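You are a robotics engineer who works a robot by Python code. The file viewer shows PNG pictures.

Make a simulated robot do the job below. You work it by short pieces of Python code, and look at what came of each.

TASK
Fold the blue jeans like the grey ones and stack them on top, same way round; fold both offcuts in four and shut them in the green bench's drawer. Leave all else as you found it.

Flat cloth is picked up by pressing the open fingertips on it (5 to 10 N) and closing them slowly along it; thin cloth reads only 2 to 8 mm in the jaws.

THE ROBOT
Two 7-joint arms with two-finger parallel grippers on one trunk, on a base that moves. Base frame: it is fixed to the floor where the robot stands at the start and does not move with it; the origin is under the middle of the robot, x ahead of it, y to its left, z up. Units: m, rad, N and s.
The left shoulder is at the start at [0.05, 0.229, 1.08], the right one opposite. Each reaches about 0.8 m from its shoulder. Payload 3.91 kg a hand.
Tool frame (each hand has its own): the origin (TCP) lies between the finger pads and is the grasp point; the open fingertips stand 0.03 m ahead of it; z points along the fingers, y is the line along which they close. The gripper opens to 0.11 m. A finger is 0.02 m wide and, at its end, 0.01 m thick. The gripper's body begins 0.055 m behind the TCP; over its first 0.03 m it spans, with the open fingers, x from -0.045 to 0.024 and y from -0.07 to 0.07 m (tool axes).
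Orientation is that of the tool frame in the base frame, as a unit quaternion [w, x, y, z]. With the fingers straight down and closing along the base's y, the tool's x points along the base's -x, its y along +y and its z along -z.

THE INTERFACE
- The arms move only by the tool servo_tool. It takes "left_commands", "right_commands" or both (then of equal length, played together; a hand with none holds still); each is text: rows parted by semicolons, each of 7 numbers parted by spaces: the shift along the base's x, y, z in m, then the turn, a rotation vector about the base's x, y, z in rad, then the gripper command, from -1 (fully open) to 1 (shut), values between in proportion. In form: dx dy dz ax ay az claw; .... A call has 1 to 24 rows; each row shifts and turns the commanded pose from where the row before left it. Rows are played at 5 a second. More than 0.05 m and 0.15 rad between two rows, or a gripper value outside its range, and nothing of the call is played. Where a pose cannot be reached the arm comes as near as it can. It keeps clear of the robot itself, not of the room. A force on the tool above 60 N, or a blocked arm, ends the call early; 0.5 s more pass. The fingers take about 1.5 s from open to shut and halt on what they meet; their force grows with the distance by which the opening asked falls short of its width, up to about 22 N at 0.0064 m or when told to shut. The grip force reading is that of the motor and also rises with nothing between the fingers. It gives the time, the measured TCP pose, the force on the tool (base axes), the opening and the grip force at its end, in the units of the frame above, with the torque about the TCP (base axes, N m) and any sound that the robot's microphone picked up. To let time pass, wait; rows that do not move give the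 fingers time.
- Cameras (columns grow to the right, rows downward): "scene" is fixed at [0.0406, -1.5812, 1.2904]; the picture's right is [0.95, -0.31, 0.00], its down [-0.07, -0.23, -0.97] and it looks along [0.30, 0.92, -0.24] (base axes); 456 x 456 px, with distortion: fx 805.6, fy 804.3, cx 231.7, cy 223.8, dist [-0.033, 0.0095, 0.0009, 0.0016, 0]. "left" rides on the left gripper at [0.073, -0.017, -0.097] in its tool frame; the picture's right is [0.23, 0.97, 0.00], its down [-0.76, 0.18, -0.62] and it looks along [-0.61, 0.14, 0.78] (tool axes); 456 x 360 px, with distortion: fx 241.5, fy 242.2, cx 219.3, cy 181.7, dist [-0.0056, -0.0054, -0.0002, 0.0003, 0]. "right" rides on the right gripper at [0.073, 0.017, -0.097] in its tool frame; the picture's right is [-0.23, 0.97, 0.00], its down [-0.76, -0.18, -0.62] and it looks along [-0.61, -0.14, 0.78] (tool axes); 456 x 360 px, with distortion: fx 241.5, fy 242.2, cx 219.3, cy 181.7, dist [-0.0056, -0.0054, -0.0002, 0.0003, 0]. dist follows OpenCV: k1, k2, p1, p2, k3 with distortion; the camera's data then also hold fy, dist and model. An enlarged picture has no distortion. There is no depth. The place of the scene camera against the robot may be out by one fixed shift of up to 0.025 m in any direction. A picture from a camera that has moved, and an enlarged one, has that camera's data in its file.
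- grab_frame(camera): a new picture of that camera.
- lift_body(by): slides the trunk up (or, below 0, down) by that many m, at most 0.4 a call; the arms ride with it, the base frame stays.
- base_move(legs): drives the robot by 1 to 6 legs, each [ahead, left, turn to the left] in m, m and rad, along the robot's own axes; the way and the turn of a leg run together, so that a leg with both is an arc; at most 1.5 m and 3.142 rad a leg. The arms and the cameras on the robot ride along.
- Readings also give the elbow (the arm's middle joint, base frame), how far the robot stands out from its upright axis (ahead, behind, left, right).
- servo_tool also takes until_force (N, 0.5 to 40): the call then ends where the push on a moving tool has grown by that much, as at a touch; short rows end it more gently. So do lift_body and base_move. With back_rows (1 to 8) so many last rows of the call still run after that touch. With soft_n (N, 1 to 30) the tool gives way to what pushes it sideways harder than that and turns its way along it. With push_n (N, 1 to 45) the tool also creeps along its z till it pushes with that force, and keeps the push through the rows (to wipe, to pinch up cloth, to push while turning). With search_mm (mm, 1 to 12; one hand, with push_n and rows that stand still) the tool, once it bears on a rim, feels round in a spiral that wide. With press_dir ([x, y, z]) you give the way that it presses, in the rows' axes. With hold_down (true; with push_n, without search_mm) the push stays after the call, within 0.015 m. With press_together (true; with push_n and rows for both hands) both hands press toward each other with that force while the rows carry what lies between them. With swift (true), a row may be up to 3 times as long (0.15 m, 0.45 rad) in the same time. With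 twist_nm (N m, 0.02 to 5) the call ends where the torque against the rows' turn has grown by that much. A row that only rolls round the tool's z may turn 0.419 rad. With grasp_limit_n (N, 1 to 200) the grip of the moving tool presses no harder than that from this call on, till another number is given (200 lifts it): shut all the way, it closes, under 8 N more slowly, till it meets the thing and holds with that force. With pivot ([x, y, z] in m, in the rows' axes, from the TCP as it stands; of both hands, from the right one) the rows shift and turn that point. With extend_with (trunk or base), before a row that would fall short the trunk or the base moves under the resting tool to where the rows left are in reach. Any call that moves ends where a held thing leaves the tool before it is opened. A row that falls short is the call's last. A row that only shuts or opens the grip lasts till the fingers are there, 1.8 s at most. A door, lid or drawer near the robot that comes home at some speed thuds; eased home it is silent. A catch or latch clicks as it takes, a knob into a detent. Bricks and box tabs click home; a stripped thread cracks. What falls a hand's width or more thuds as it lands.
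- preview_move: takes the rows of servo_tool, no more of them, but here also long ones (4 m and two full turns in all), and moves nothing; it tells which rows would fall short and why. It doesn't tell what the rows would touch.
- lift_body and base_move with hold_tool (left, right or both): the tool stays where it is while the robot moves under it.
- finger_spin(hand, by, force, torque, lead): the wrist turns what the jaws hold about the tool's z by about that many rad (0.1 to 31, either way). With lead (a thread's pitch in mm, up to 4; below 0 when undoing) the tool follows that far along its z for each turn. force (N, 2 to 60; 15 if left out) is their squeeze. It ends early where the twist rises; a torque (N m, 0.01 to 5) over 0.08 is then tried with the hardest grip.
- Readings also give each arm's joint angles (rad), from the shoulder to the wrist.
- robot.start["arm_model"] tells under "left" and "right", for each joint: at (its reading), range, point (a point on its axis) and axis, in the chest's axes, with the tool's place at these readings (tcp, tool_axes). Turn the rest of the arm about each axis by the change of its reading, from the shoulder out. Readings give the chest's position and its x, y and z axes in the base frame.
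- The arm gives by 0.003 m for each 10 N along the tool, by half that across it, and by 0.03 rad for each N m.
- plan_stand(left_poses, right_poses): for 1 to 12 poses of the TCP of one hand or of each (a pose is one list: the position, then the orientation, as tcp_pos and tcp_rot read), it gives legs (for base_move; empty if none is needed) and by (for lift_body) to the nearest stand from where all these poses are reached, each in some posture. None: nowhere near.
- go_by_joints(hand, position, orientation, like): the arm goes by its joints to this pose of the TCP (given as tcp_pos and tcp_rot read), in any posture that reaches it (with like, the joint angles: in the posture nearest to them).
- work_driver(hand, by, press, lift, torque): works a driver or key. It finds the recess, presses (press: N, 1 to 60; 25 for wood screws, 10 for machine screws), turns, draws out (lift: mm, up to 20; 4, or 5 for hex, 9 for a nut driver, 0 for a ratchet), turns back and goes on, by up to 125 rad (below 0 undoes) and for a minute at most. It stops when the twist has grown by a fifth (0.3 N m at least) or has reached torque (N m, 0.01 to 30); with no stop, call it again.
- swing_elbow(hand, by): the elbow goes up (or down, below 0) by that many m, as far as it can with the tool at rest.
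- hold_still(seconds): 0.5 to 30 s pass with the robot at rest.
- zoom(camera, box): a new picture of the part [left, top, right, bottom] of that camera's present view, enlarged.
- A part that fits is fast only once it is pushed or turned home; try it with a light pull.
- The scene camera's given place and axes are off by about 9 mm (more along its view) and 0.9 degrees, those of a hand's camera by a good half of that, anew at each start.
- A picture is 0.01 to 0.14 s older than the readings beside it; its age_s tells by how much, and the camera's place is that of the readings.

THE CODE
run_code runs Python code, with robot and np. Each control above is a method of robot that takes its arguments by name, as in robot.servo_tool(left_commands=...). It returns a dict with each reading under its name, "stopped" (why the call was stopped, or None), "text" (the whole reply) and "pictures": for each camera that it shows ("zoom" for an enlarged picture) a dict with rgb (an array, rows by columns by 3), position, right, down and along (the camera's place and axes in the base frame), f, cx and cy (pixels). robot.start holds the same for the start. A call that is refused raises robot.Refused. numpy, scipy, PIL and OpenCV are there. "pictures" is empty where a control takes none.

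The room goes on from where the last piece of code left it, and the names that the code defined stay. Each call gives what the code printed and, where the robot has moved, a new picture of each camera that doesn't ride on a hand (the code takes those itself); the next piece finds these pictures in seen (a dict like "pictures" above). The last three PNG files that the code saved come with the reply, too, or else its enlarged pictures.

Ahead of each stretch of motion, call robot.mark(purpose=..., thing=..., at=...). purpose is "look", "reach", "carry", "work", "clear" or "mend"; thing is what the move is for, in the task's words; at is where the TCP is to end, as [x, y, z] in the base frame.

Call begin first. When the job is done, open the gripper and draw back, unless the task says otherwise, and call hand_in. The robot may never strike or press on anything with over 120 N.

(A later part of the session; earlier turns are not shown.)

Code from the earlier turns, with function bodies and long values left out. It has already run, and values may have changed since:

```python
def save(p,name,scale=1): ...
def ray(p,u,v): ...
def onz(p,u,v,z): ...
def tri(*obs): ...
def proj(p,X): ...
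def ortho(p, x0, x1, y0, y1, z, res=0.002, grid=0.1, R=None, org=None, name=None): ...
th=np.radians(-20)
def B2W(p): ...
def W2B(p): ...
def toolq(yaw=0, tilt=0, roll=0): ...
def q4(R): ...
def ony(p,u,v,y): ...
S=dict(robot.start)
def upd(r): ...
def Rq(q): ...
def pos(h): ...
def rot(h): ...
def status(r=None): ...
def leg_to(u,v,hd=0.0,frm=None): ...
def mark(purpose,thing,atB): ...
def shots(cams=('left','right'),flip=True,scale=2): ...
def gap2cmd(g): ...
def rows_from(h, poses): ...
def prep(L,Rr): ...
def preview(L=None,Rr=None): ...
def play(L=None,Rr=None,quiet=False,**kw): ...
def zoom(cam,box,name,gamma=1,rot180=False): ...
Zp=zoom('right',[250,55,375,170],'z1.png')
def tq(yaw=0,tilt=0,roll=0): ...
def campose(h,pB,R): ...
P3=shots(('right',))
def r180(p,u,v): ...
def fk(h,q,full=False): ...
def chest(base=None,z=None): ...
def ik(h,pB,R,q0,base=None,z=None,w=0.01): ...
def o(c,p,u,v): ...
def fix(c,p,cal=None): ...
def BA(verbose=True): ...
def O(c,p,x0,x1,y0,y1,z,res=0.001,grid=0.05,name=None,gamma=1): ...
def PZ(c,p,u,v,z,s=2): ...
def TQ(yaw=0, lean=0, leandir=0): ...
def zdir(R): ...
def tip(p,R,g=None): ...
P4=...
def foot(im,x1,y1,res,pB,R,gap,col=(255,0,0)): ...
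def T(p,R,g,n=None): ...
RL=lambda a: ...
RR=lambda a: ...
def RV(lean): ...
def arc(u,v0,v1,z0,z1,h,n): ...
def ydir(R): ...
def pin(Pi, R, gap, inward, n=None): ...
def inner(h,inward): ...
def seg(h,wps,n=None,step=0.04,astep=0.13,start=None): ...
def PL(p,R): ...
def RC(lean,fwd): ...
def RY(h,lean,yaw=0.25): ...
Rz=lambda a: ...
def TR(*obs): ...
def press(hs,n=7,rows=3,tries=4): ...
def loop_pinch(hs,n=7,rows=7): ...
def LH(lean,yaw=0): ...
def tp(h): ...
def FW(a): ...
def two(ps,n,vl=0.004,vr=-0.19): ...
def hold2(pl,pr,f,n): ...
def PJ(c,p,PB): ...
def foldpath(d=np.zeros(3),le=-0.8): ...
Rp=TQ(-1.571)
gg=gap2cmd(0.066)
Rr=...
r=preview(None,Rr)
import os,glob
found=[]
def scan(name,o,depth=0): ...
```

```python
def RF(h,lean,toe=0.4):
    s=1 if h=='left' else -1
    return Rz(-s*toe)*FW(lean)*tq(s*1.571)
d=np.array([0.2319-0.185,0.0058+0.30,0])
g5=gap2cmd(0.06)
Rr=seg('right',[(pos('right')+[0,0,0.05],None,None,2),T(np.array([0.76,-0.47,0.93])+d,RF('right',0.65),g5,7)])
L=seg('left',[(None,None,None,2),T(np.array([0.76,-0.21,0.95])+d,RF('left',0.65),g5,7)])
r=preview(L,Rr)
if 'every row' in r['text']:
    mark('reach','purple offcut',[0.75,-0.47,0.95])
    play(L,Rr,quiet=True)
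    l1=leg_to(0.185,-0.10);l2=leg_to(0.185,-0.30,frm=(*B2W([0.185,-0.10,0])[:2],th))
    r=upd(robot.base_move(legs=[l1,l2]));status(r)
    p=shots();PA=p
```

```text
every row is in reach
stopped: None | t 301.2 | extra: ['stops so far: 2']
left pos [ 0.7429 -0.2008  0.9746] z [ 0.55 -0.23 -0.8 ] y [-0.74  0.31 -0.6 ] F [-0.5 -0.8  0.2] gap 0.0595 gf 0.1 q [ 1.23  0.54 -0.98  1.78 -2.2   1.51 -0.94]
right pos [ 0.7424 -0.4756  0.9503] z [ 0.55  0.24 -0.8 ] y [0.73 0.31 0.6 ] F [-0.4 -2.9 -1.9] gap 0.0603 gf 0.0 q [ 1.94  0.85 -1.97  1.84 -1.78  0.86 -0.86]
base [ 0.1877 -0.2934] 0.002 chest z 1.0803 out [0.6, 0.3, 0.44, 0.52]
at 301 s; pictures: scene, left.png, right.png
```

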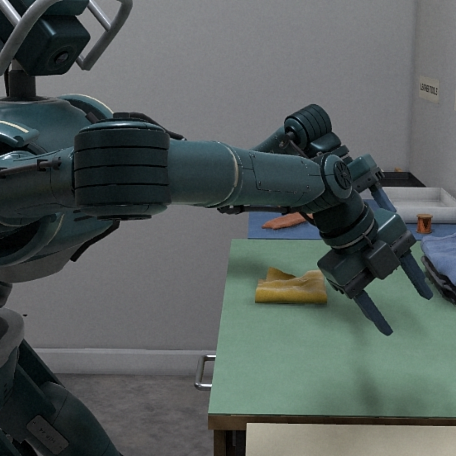

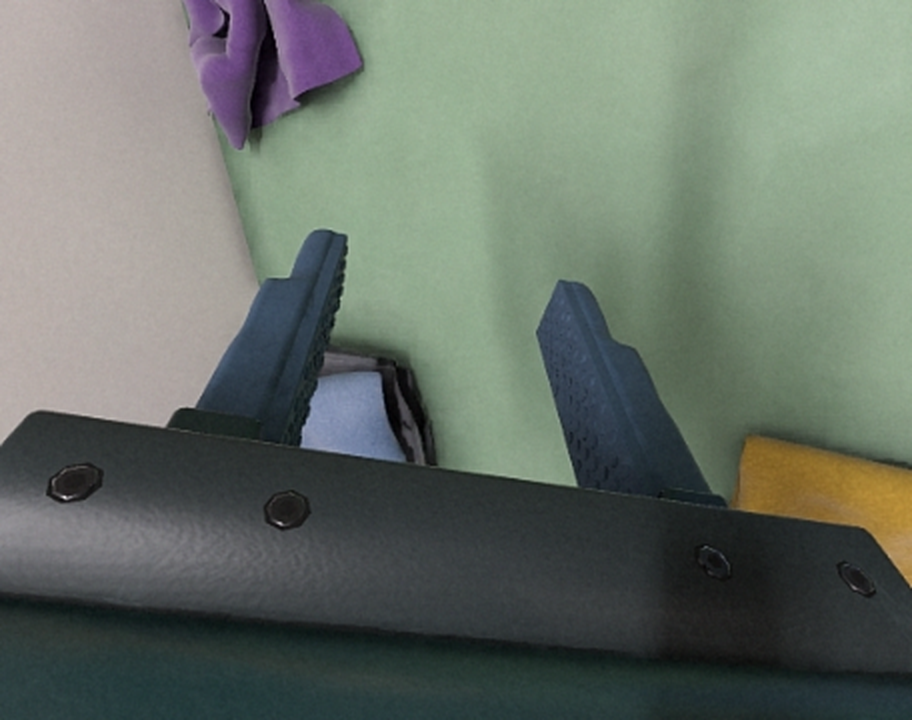

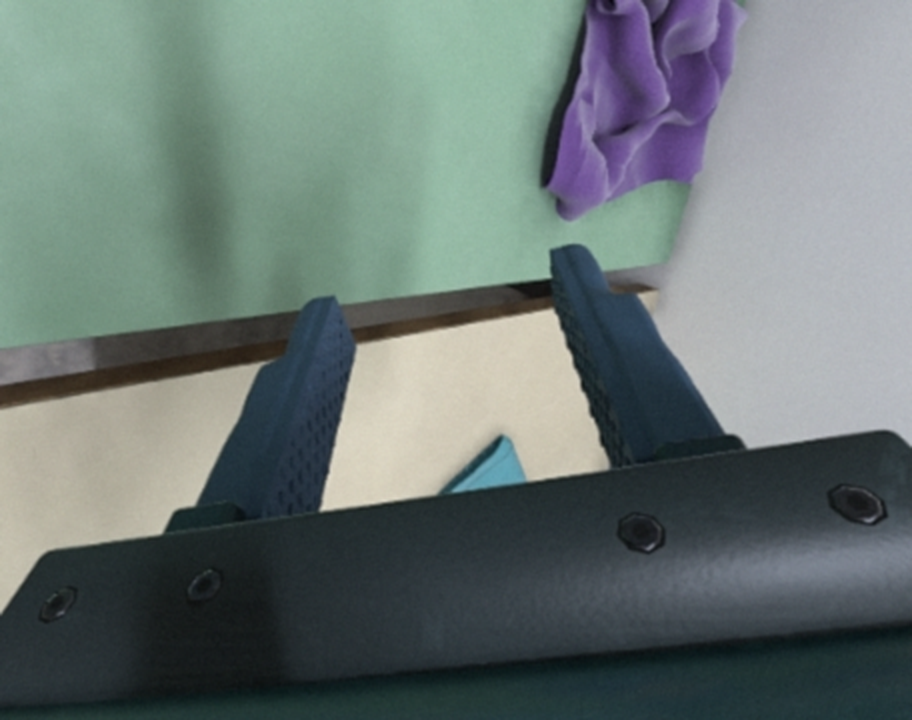

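```python
ZLA=zoom('left',[85,0,195,87],'z1.png',0.7)
ZRA=zoom('right',[240,0,390,120],'z2.png',0.7)
zs=zoom('scene',[240,250,360,340],'zs.png',0.7)
```

```text
at 301 s; pictures: z1.png, z2.png, zs.png
```

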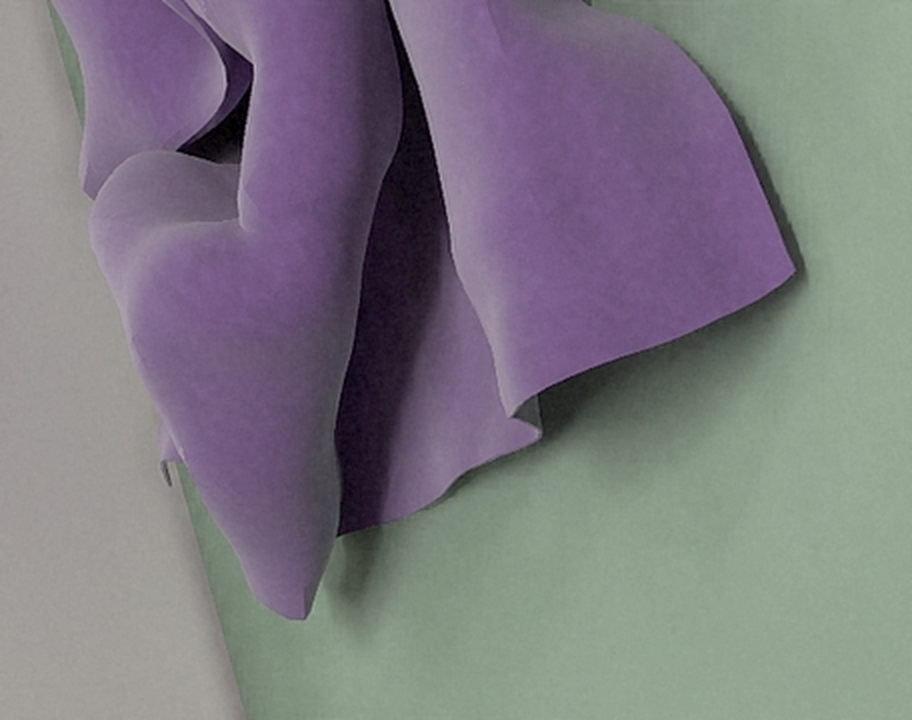

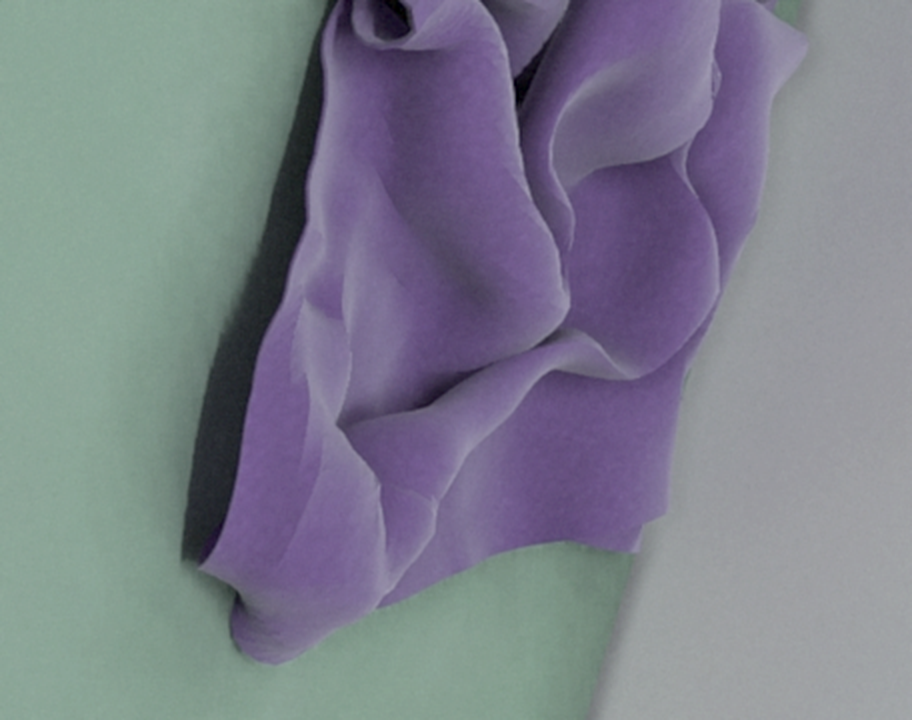

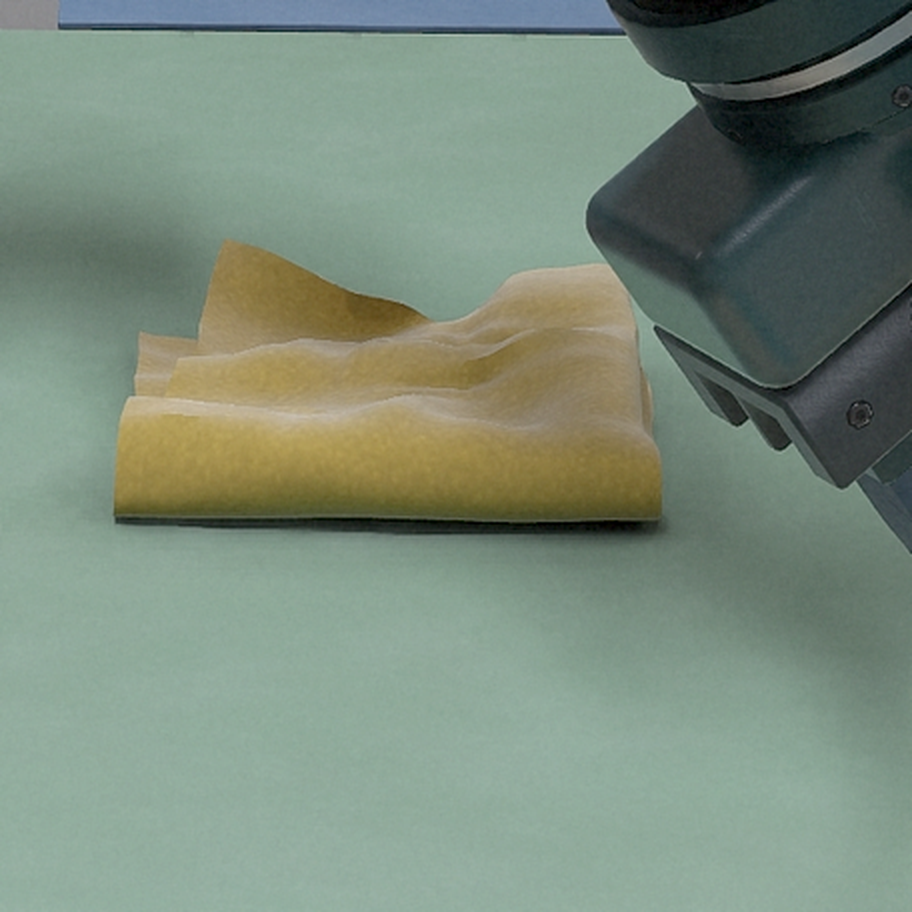

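```python
def OP(c,p,u,v,z):
    x=PJf(c,p,[u,v,z]);return (c,p,x[0],x[1])
def PJf(c,p,PB):
    x=proj(fix(c,p),B2W(PB))[0][0];return (x+0.5)*2-0.5
print('NR corner',TR(('right',ZRA,200,567),OP('right',Zp,0.907,-0.454,0.815)))
print([PZ('right',ZRA,200,567,z) for z in (0.805,0.815,0.825)])
print('shadow',PZ('right',ZRA,183,560,0.802),PZ('right',ZRA,205,385,0.802))
print('edge',[PZ('right',ZRA,250,400,z) for z in (0.815,0.825)],[PZ('right',ZRA,232,500,z) for z in (0.815,0.825)])
print('NL corner',TR(('left',ZLA,795,270),OP('right',P3['right'],0.911,-0.296,0.815),OP('right',P4['right'],0.915,-0.29,0.815)))
print('NL ridge',TR(('left',ZLA,512,417),OP('right',P3['right'],0.98,-0.266,0.815)))
print(PZ('left',ZLA,795,270,0.806),PZ('left',ZLA,690,55,0.81))
a=O('right',ZRA,0.86,1.11,-0.50,-0.22,0.815,res=0.0004,grid=0.02,name='o1.png')
a=O('left',ZLA,0.86,1.11,-0.50,-0.22,0.815,res=0.0004,grid=0.02,name='o2.png')
```

```text
NR corner (array([ 0.8   , -0.4412,  0.921 ]), [0.0013, 0.0013])
[array([ 0.9281, -0.4502,  0.805 ]), array([ 0.917 , -0.4493,  0.815 ]), array([ 0.9059, -0.4484,  0.825 ])]
shadow [ 0.9255 -0.4492  0.802 ] [ 0.9224 -0.4142  0.802 ]
edge [array([ 0.9225, -0.4164,  0.815 ]), array([ 0.9112, -0.417 ,  0.825 ])] [array([ 0.923 , -0.4356,  0.815 ]), array([ 0.9116, -0.4353,  0.825 ])]
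NL corner (array([ 0.9173, -0.2915,  0.8045]), [0.0014, 0.0015, 0.0003])
NL ridge (array([ 0.9596, -0.2767,  0.8295]), [0.0015, 0.0015])
[ 0.914  -0.2909  0.806 ] [ 0.925  -0.3196  0.81  ]
at 301 s; pictures: o1.png, o2.png
```

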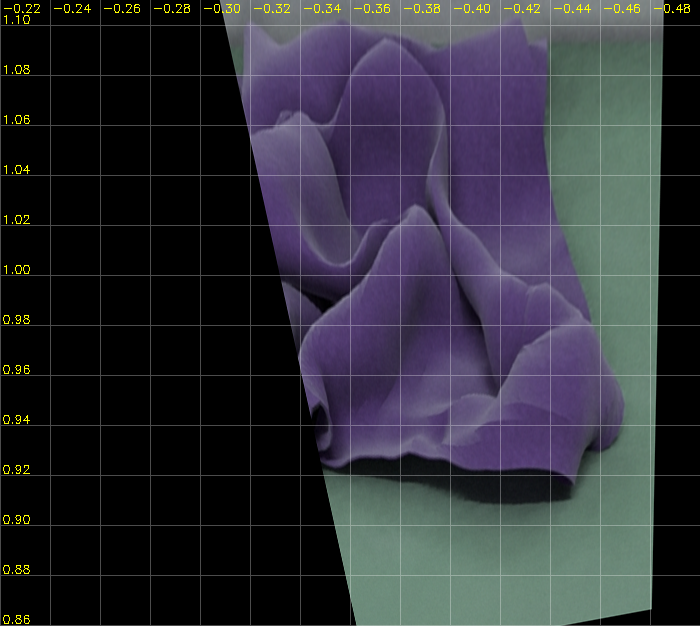

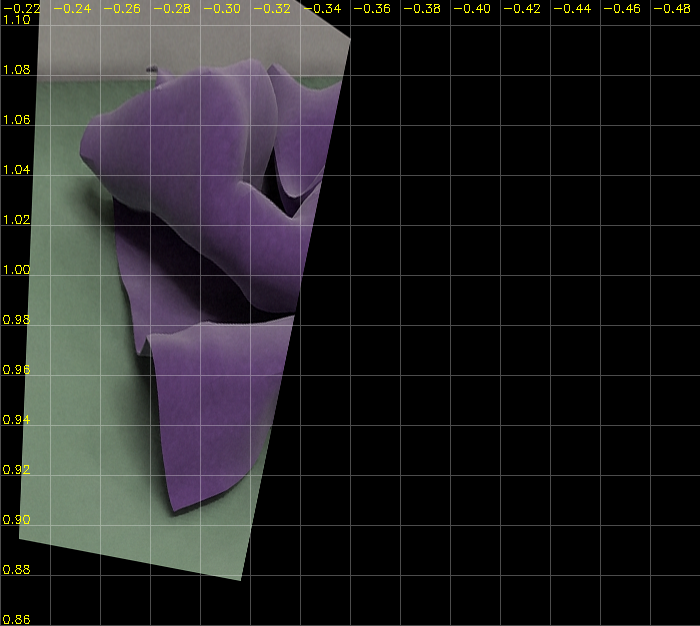

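```python
mark('reach','purple offcut',[0.90,-0.435,0.86])
nr=[-1,0,0]
Rg=RF('right',0.58,0.1)
Rr=seg('right',[pin([0.84,-0.445,0.86],RF('right',0.6,0.2),0.05,nr,3),pin([0.893,-0.433,0.818],Rg,0.05,nr,3)])
r=preview(None,Rr)
if 'every row' in r['text']:
    play(None,Rr)
    print(inner('right',nr))
    p=shots();PB_=p
    ZRB=zoom('right',[130,60,330,220],'z2.png',0.7)
```

```text
every row is in reach
stopped: None | t 303.0 | extra: ["right joints allow a turn about the tool's z of: [3.84, -2.094]", 'stops so far: 2']
left pos [ 0.7428 -0.1997  0.9744] z [ 0.56 -0.23 -0.8 ] y [-0.74  0.31 -0.6 ] F [-0.4 -0.5  0.3] gap 0.0595 gf 0.1 q [ 1.23  0.54 -0.98  1.78 -2.19  1.51 -0.94]
right pos [ 0.8975 -0.4315  0.8566] z [ 0.55  0.05 -0.84] y [0.83 0.09 0.55] F [-0.2 -2.5 -2.2] gap 0.0499 gf 0.1 q [ 1.6   0.27 -1.92  0.9  -1.7   0.84 -0.9 ]
base [ 0.191  -0.2996] 0.001 chest z 1.0803 out [0.75, 0.3, 0.44, 0.37]
[ 0.8932 -0.4319  0.8178]
at 303 s; pictures: scene, left.png, right.png, z2.png
```

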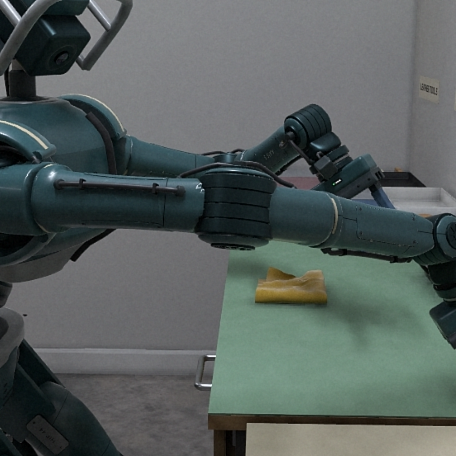

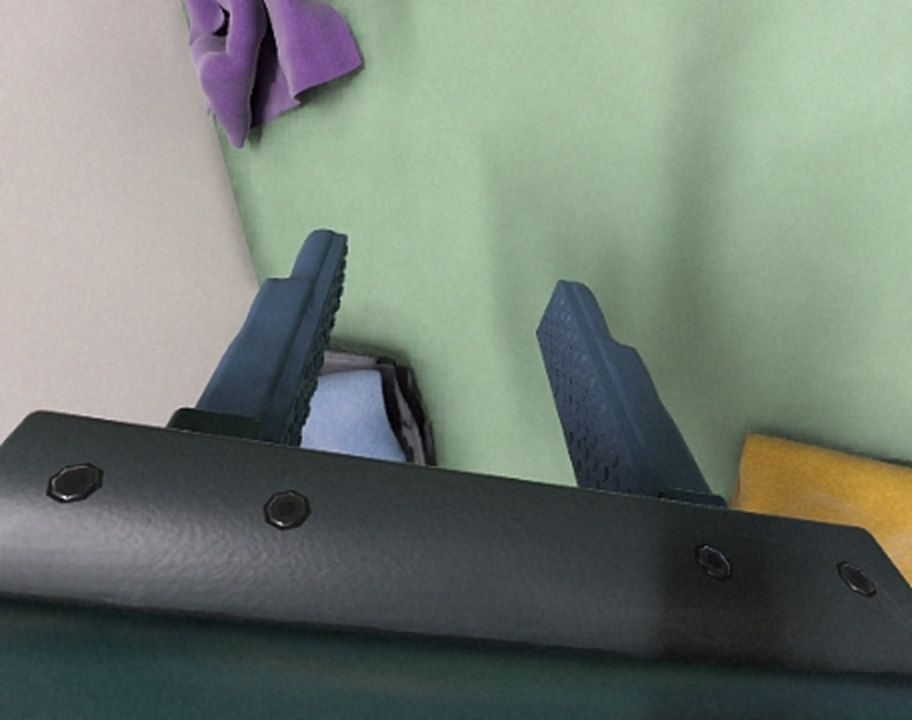

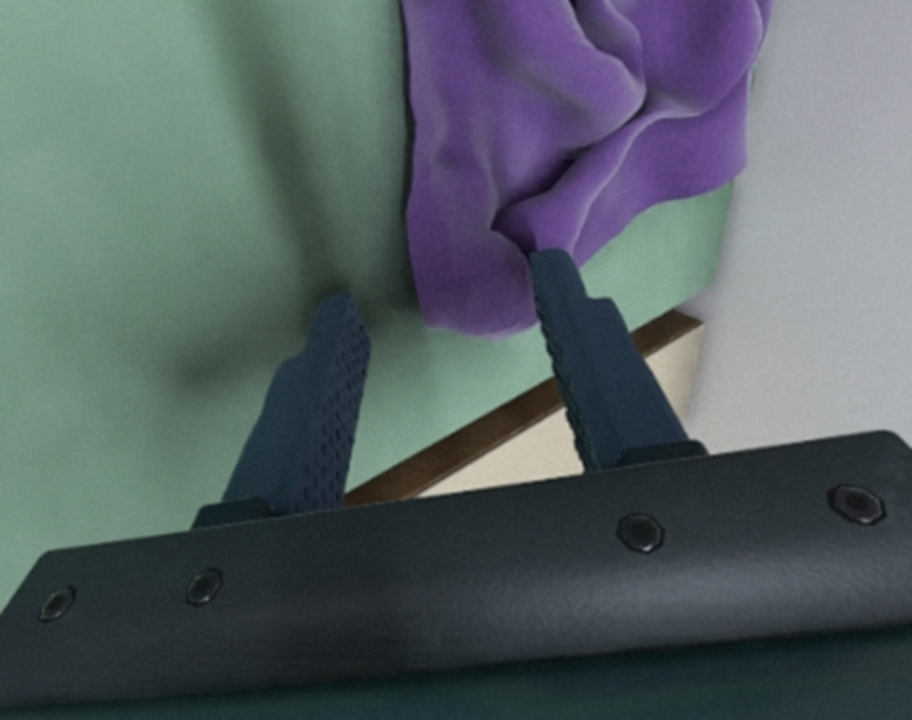

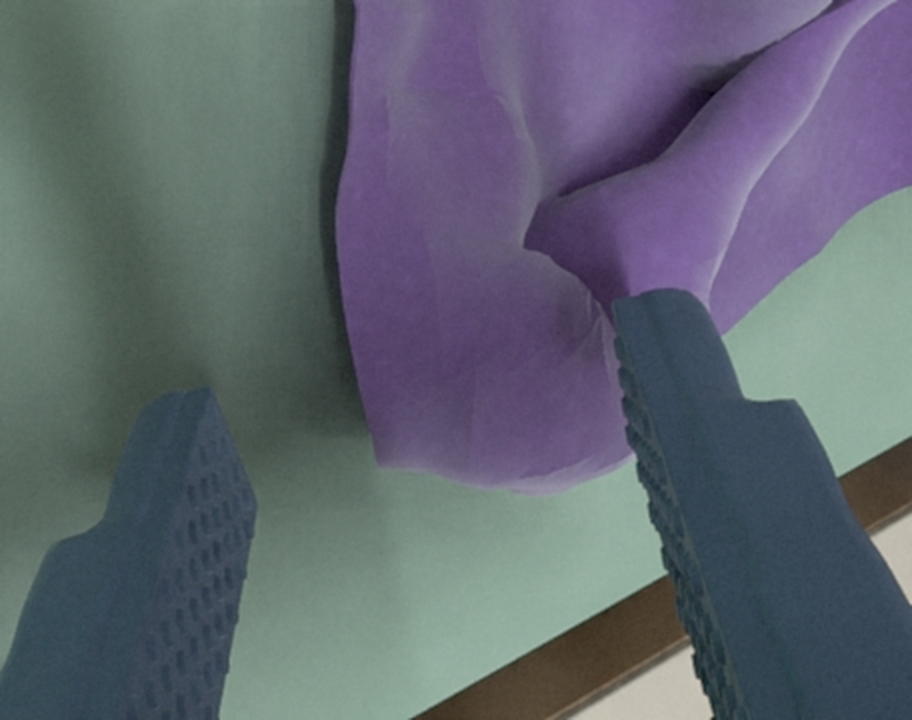

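```python
print('corner',TR(('right',ZRA,200,567),('right',ZRB,377,465)))
print('corner',TR(OP('right',Zp,0.907,-0.454,0.815),('right',ZRB,377,465)))
print('crease',TR(('right',ZRA,338,428),('right',ZRB,525,245)))
print('kink',TR(('right',ZRA,380,487),('right',ZRB,590,290)))
for px in [(377,465),(355,370),(340,260)]:
    print(px,[PZ('right',ZRB,*px,z) for z in (0.81,0.82)])
print(PJ('right',ZRB,inner('right',nr)),PJ('right',ZRB,inner('right',[1,0,0])))
```

```text
corner (array([ 0.9111, -0.4483,  0.8193]), [0.0009, 0.0009])
corner (array([ 0.9162, -0.4553,  0.8065]), [0.0005, 0.0005])
crease (array([ 0.9341, -0.4193,  0.8287]), [0.0008, 0.0008])
kink (array([ 0.9431, -0.4284,  0.8334]), [0.0026, 0.0026])
(377, 465) [array([ 0.9148, -0.4535,  0.81  ]), array([ 0.91 , -0.447,  0.82 ])]
(355, 370) [array([ 0.914 , -0.4364,  0.81  ]), array([ 0.9092, -0.4312,  0.82  ])]
(340, 260) [array([ 0.9147, -0.4194,  0.81  ]), array([ 0.9098, -0.4155,  0.82  ])]
[247. 410.] [617. 339.]
at 303 s; pictures: none, as the robot has not moved
```

```python
mark('reach','purple offcut',[0.91,-0.434,0.838])
Rg=RF('right',0.55,0.1)
Rr=seg('right',[pin([0.905,-0.433,0.8095],Rg,0.042,nr,2),pin([0.917,-0.432,0.8088],Rg,0.028,nr,3)])
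R2=seg('right',[pin([0.921,-0.432,0.8088],Rg,0.014,nr,2),pin([0.924,-0.432,0.8095],RF('right',0.6,0.1),0.0,nr,3),(None,None,1,1)],start=Rr[-1])
r=preview(None,Rr+R2)
if 'every row' in r['text']:
    play(None,Rr)
    print(inner('right',nr))
    ZRC=zoom('right',[130,60,330,220],'z2.png',0.7)
```

```text
every row is in reach
stopped: None | t 304.3 | extra: ["right joints allow a turn about the tool's z of: [4.014, -1.92]", 'stops so far: 2']
left pos [ 0.7429 -0.1996  0.9743] z [ 0.56 -0.23 -0.8 ] y [-0.74  0.31 -0.6 ] F [-0.3 -0.3  0.3] gap 0.0595 gf 0.2 q [ 1.23  0.54 -0.98  1.78 -2.19  1.51 -0.94]
right pos [ 0.9127 -0.4326  0.8423] z [ 0.52  0.05 -0.85] y [0.85 0.08 0.52] F [-0.4 -2.9 -2.1] gap 0.028 gf 0.1 q [ 1.54  0.19 -1.87  0.69 -1.61  0.86 -1.06]
base [ 0.191  -0.2996] 0.001 chest z 1.0803 out [0.76, 0.3, 0.44, 0.34]
[ 0.9164 -0.4322  0.8094]
at 304 s; pictures: scene, z2.png
```

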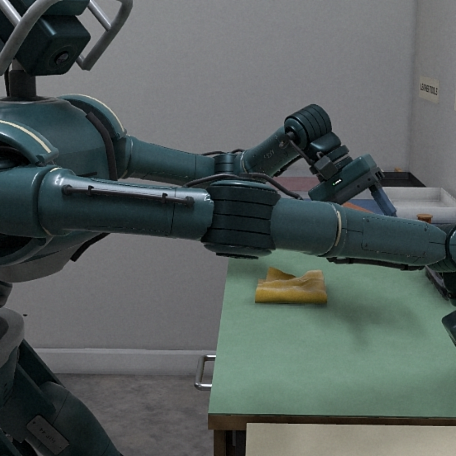

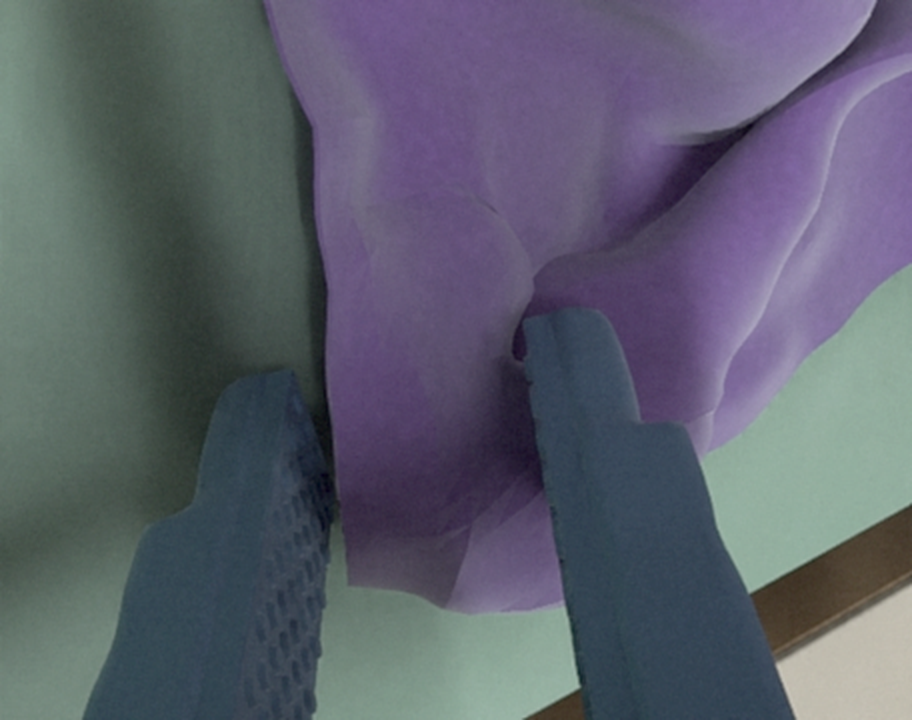

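```python
mark('reach','purple offcut',[0.91,-0.434,0.835])
R2=seg('right',[pin([0.921,-0.432,0.8072],Rg,0.021,nr,2),pin([0.925,-0.432,0.8074],Rg,0.012,nr,2),pin([0.927,-0.432,0.8085],RF('right',0.6,0.1),0.0,nr,2),(None,None,1,1)])
play(None,R2)
ZRC=zoom('right',[130,60,330,220],'z2.png',0.7)
```

```text
stopped: None | t 306.0 | extra: ["right joints allow a turn about the tool's z of: [4.014, -1.92]", 'stops so far: 2']
left pos [ 0.7427 -0.1995  0.9743] z [ 0.56 -0.23 -0.8 ] y [-0.74  0.31 -0.6 ] F [-0.5 -0.3  0.1] gap 0.0595 gf 0.1 q [ 1.23  0.54 -0.98  1.78 -2.19  1.51 -0.94]
right pos [ 0.9112 -0.4331  0.8355] z [ 0.56  0.06 -0.82] y [0.82 0.08 0.57] F [ 2.1 -1.7  1.3] gap 0.0018 gf 22.0 q [ 1.54  0.22 -1.91  0.78 -1.69  0.78 -0.96]
base [ 0.191  -0.2996] 0.001 chest z 1.0803 out [0.75, 0.3, 0.44, 0.35]
at 306 s; pictures: scene, z2.png
```

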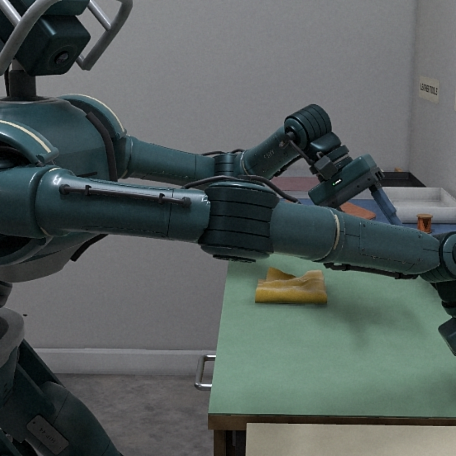

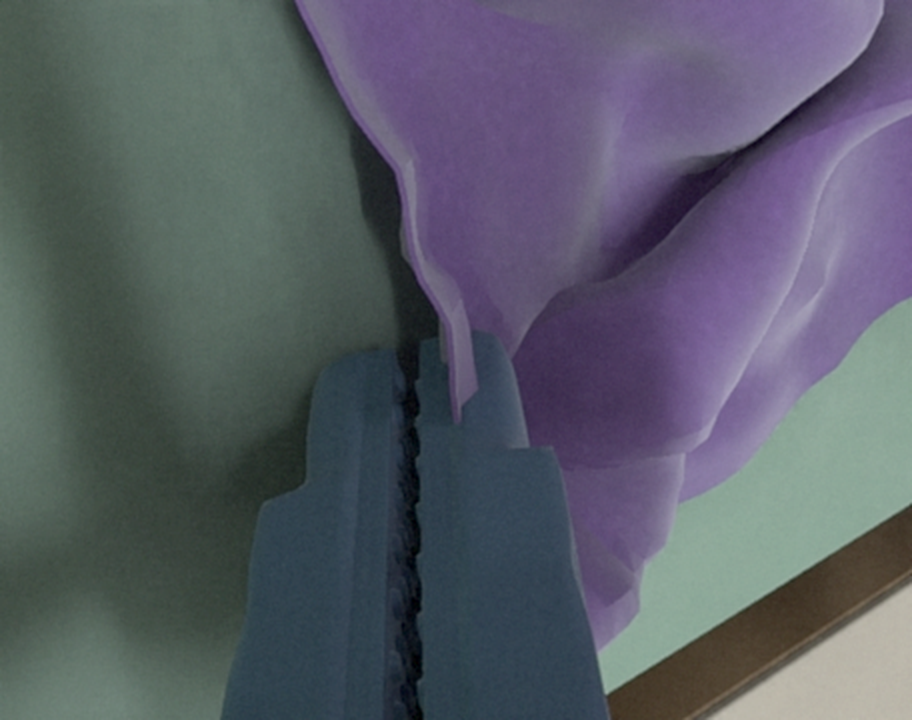

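```python
mark('carry','purple offcut',[0.85,-0.43,0.93])
Rr=seg('right',[T([0.92,-0.432,0.84],RF('right',0.6,0.1),1,2),T([0.87,-0.43,0.91],RF('right',0.7,0.1),1,3)])
play(None,Rr)
p=shots(['right'])
ZRC=zoom('right',[130,60,330,220],'z2.png',0.7)
```

```text
stopped: None | t 307.6 | extra: ["right joints allow a turn about the tool's z of: [4.189, -2.443]", 'stops so far: 2']
left pos [ 0.7428 -0.1996  0.9743] z [ 0.56 -0.23 -0.8 ] y [-0.74  0.31 -0.6 ] F [-0.7 -0.7  0.1] gap 0.0595 gf 0.0 q [ 1.23  0.54 -0.98  1.78 -2.19  1.51 -0.94]
right pos [ 0.8501 -0.4325  0.931 ] z [ 0.64  0.06 -0.77] y [0.77 0.07 0.64] F [ 0.2 -3.  -2.1] gap 0.0018 gf 21.7 q [ 1.83  0.46 -2.    1.36 -1.87  0.86 -0.56]
base [ 0.191  -0.2996] 0.001 chest z 1.0803 out [0.69, 0.3, 0.44, 0.42]
at 308 s; pictures: scene, right.png, z2.png
```

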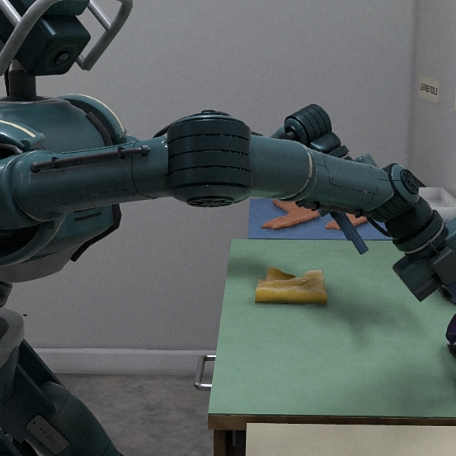

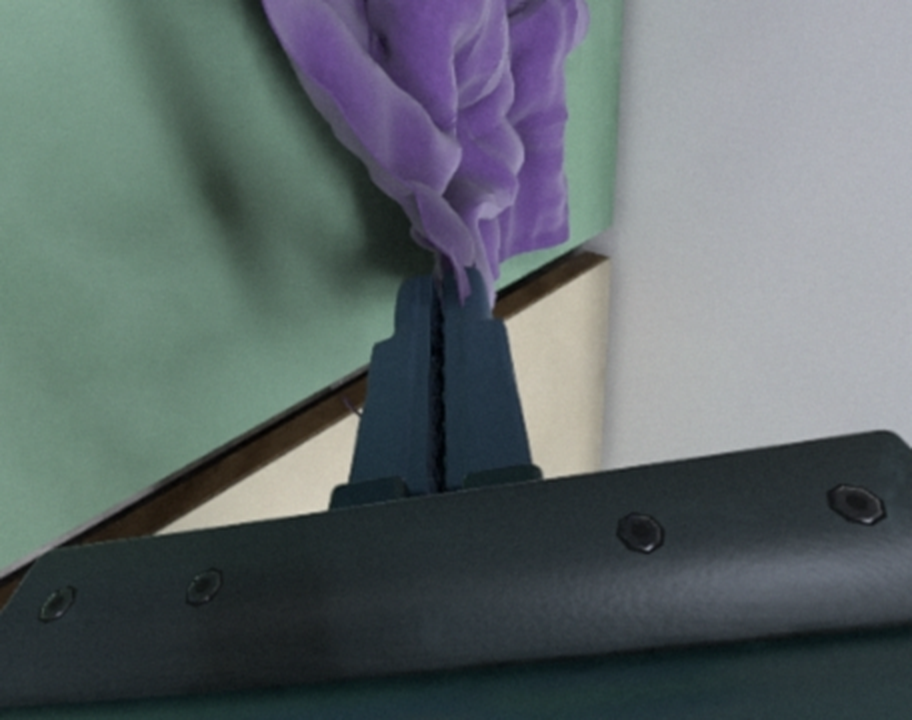

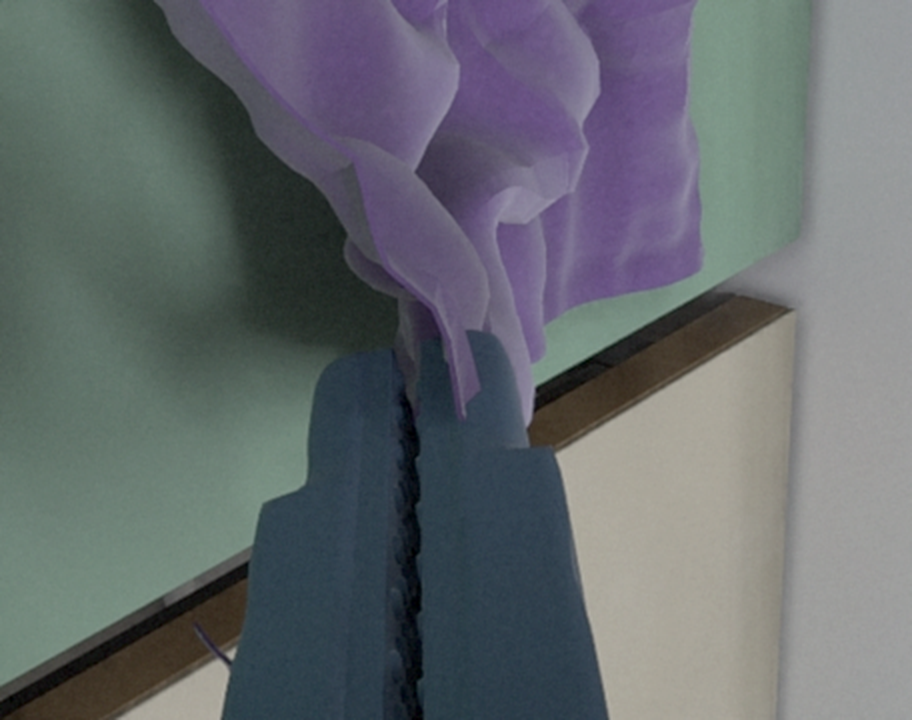

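```python
mark('carry','purple offcut',[0.66,-0.39,1.19])
Rr=seg('right',[T([0.84,-0.42,1.03],RF('right',0.8,0.15),1,4),T([0.77,-0.40,1.14],RF('right',0.9,0.2),1,4),T([0.68,-0.39,1.18],RF('right',0.9,0.25),1,4),(None,None,None,2)])
L=seg('left',[T([0.67,-0.14,1.0],LH(1.4,0.35),gap2cmd(0.06),11)])
r=preview(L,Rr)
if 'every row' in r['text']:
    play(L,Rr)
    p=shots();PC_=p
    ZS=zoom('scene',[200,110,456,366],'zs.png',0.7)
```

```text
every row is in reach
stopped: None | t 311.2 | extra: ["left joints allow a turn about the tool's z of: [2.269, -5.061]", "right joints allow a turn about the tool's z of: [3.491, -2.443]", 'stops so far: 2']
left pos [ 0.66   -0.1139  1.0057] z [ 0.34 -0.93 -0.17] y [-0.94 -0.35 -0.  ] F [-0.1  0.1  0. ] gap 0.0595 gf 0.1 q [ 0.46  0.85 -0.21  1.91 -1.16  1.   -0.82]
right pos [ 0.6572 -0.396   1.1978] z [ 0.76  0.19 -0.62] y [0.6  0.16 0.79] F [-0.7 -3.3 -2.7] gap 0.0018 gf 22.0 q [ 2.4   0.7  -1.72  1.96 -1.63  1.24 -0.47]
base [ 0.191  -0.2996] 0.001 chest z 1.081 out [0.52, 0.3, 0.53, 0.48]
at 312 s; pictures: scene, left.png, right.png, zs.png
```

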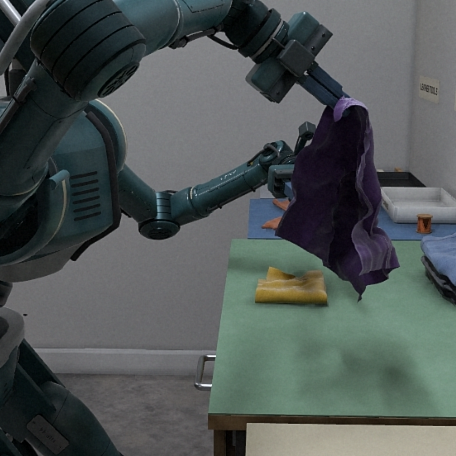

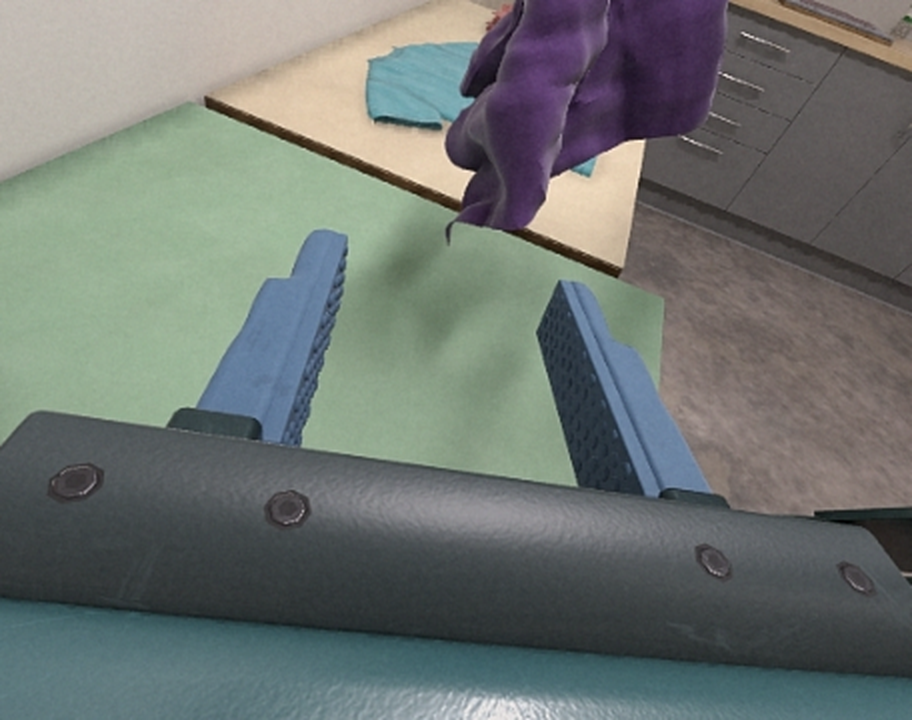

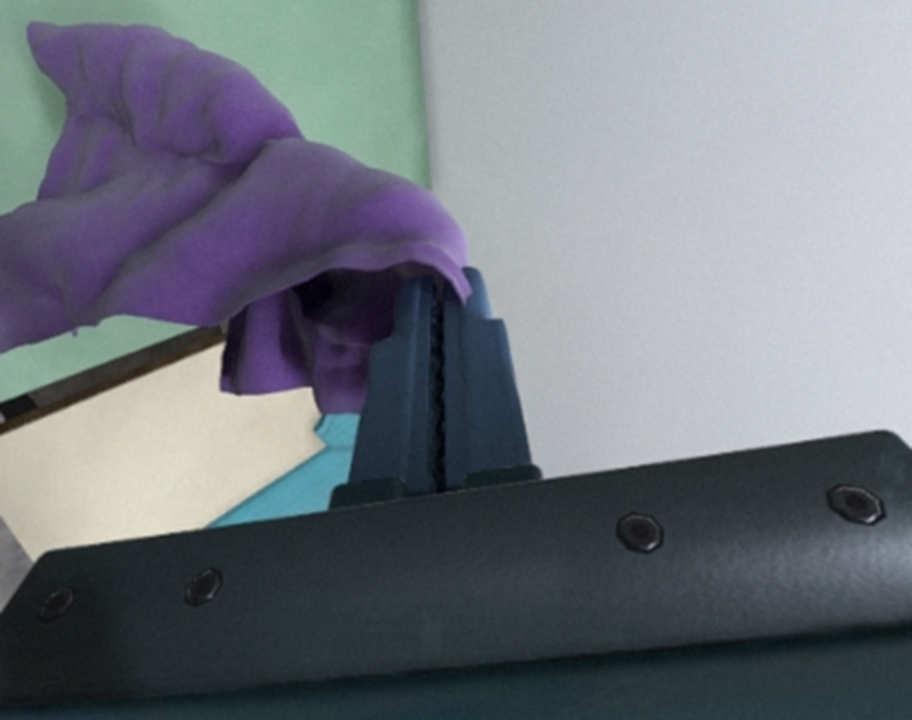

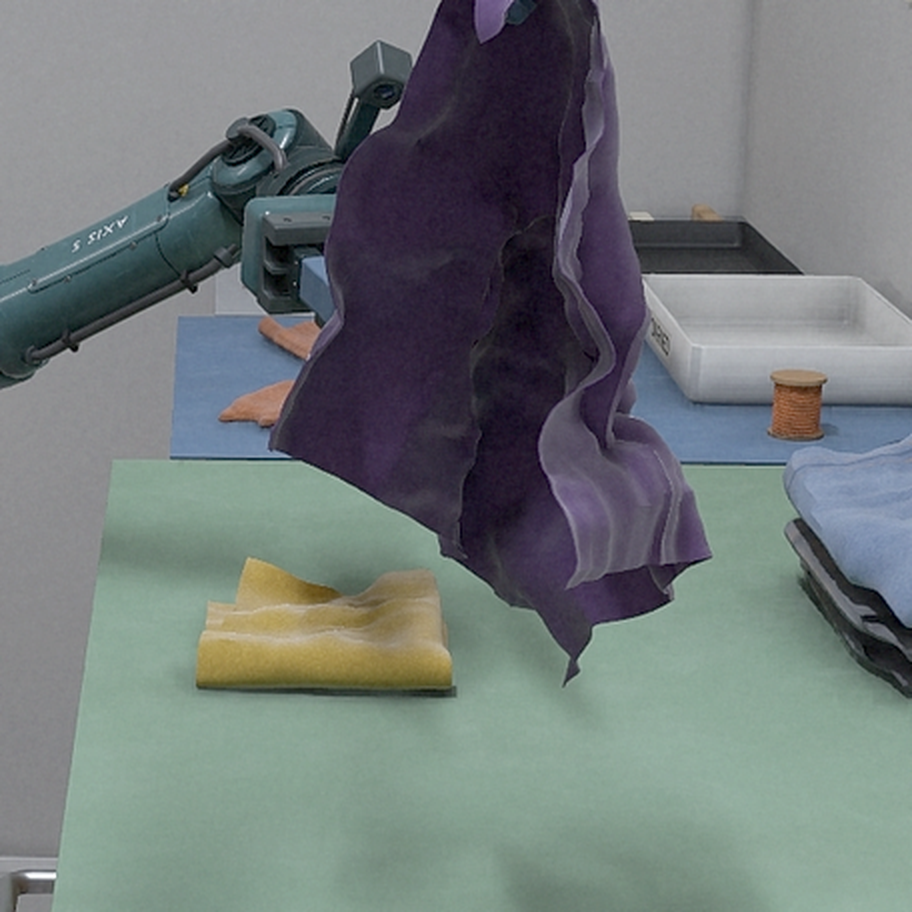

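```python
ZS=zoom('scene',[240,80,440,320],'zs.png',0.55)
ZL=zoom('left',[200,0,390,150],'z1.png',0.6)
ZR=zoom('right',[0,0,250,220],'z2.png',0.6)
```

```text
at 313 s; pictures: zs.png, z1.png, z2.png
```

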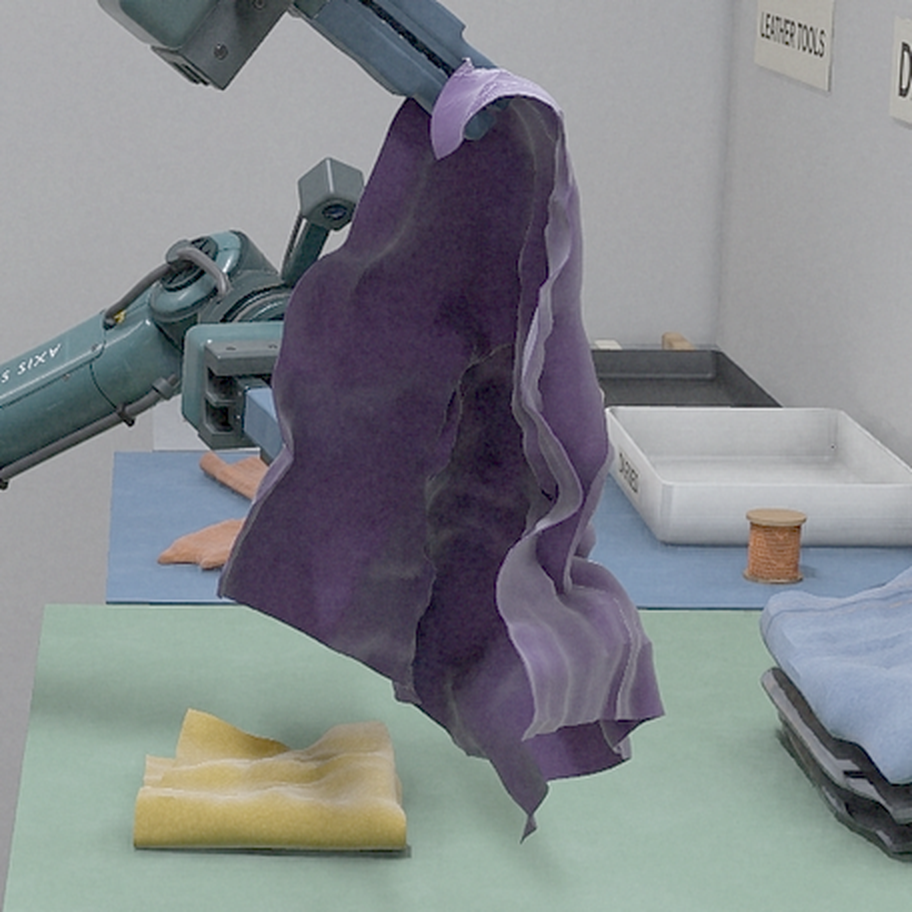

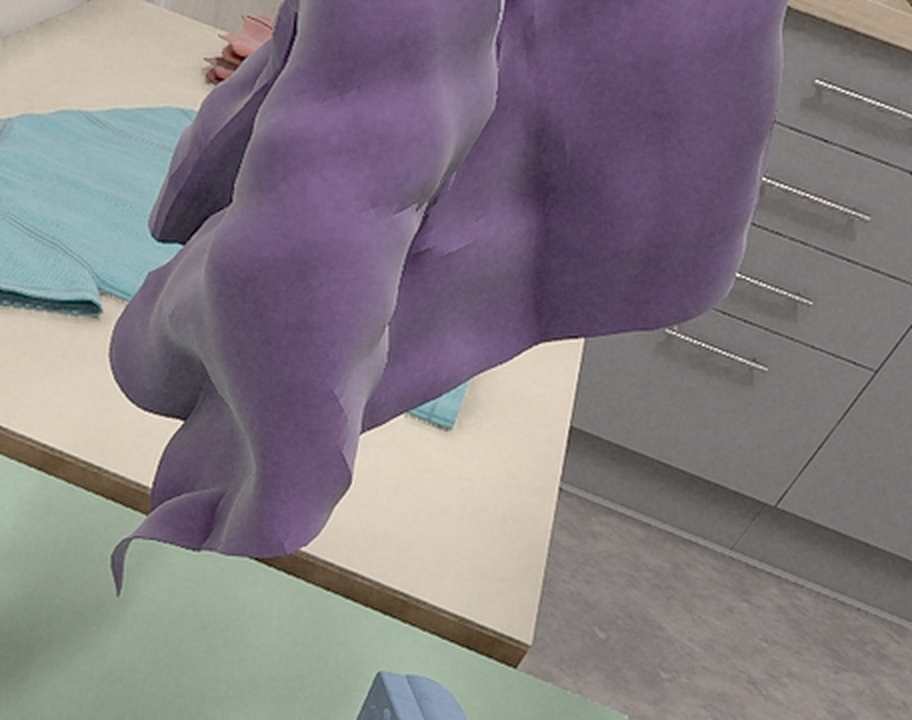

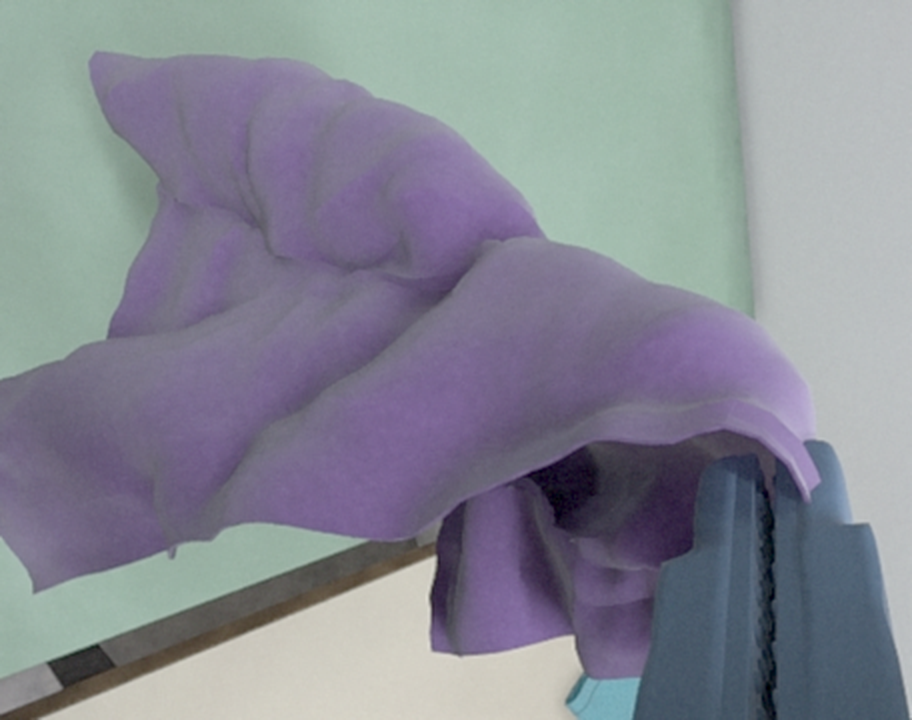

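```python
print('corner',TR(('scene',ZS,220,596),('right',ZR,35,592)))
print('kink',TR(('scene',ZS,290,455),('right',ZR,215,537)))
print('kink2',TR(('scene',ZS,350,243),('right',ZR,410,538)))
print('bottom tip',TR(('scene',ZS,523,842),('left',ZL,119,597)))
print('bottom edge',TR(('scene',ZS,300,632),('left',ZL,540,342)),TR(('scene',ZS,235,602),('left',ZL,690,320)))
print('other',TR(('scene',ZS,525,738),('right',ZR,435,652)))
C=TR(('scene',ZS,220,596),('right',ZR,35,592))[0];print(PJ('left',ZL,C))
ZS2=zoom('scene',[260,190,340,270],'zs.png',0.5)
ZR2=zoom('right',[0,80,120,200],'z2.png',0.6)
print(S['clock'])
```

```text
corner (array([ 0.5869, -0.4228,  1.0108]), [0.0008, 0.0008])
kink (array([ 0.6139, -0.4077,  1.0594]), [0.0031, 0.0031])
kink2 (array([ 0.63  , -0.396 ,  1.1326]), [0.0005, 0.0005])
bottom tip (array([ 0.7088, -0.319 ,  0.889 ]), [0.0009, 0.0009])
bottom edge (array([ 0.6226, -0.3633,  0.9828]), [0.0044, 0.0044]) (array([ 0.5942, -0.3752,  0.9966]), [0.0005, 0.0005])
other (array([ 0.6876, -0.5006,  0.9856]), [0.0001, 0.0001])
[751. 223.]
311.2
at 313 s; pictures: zs.png, z2.png
```

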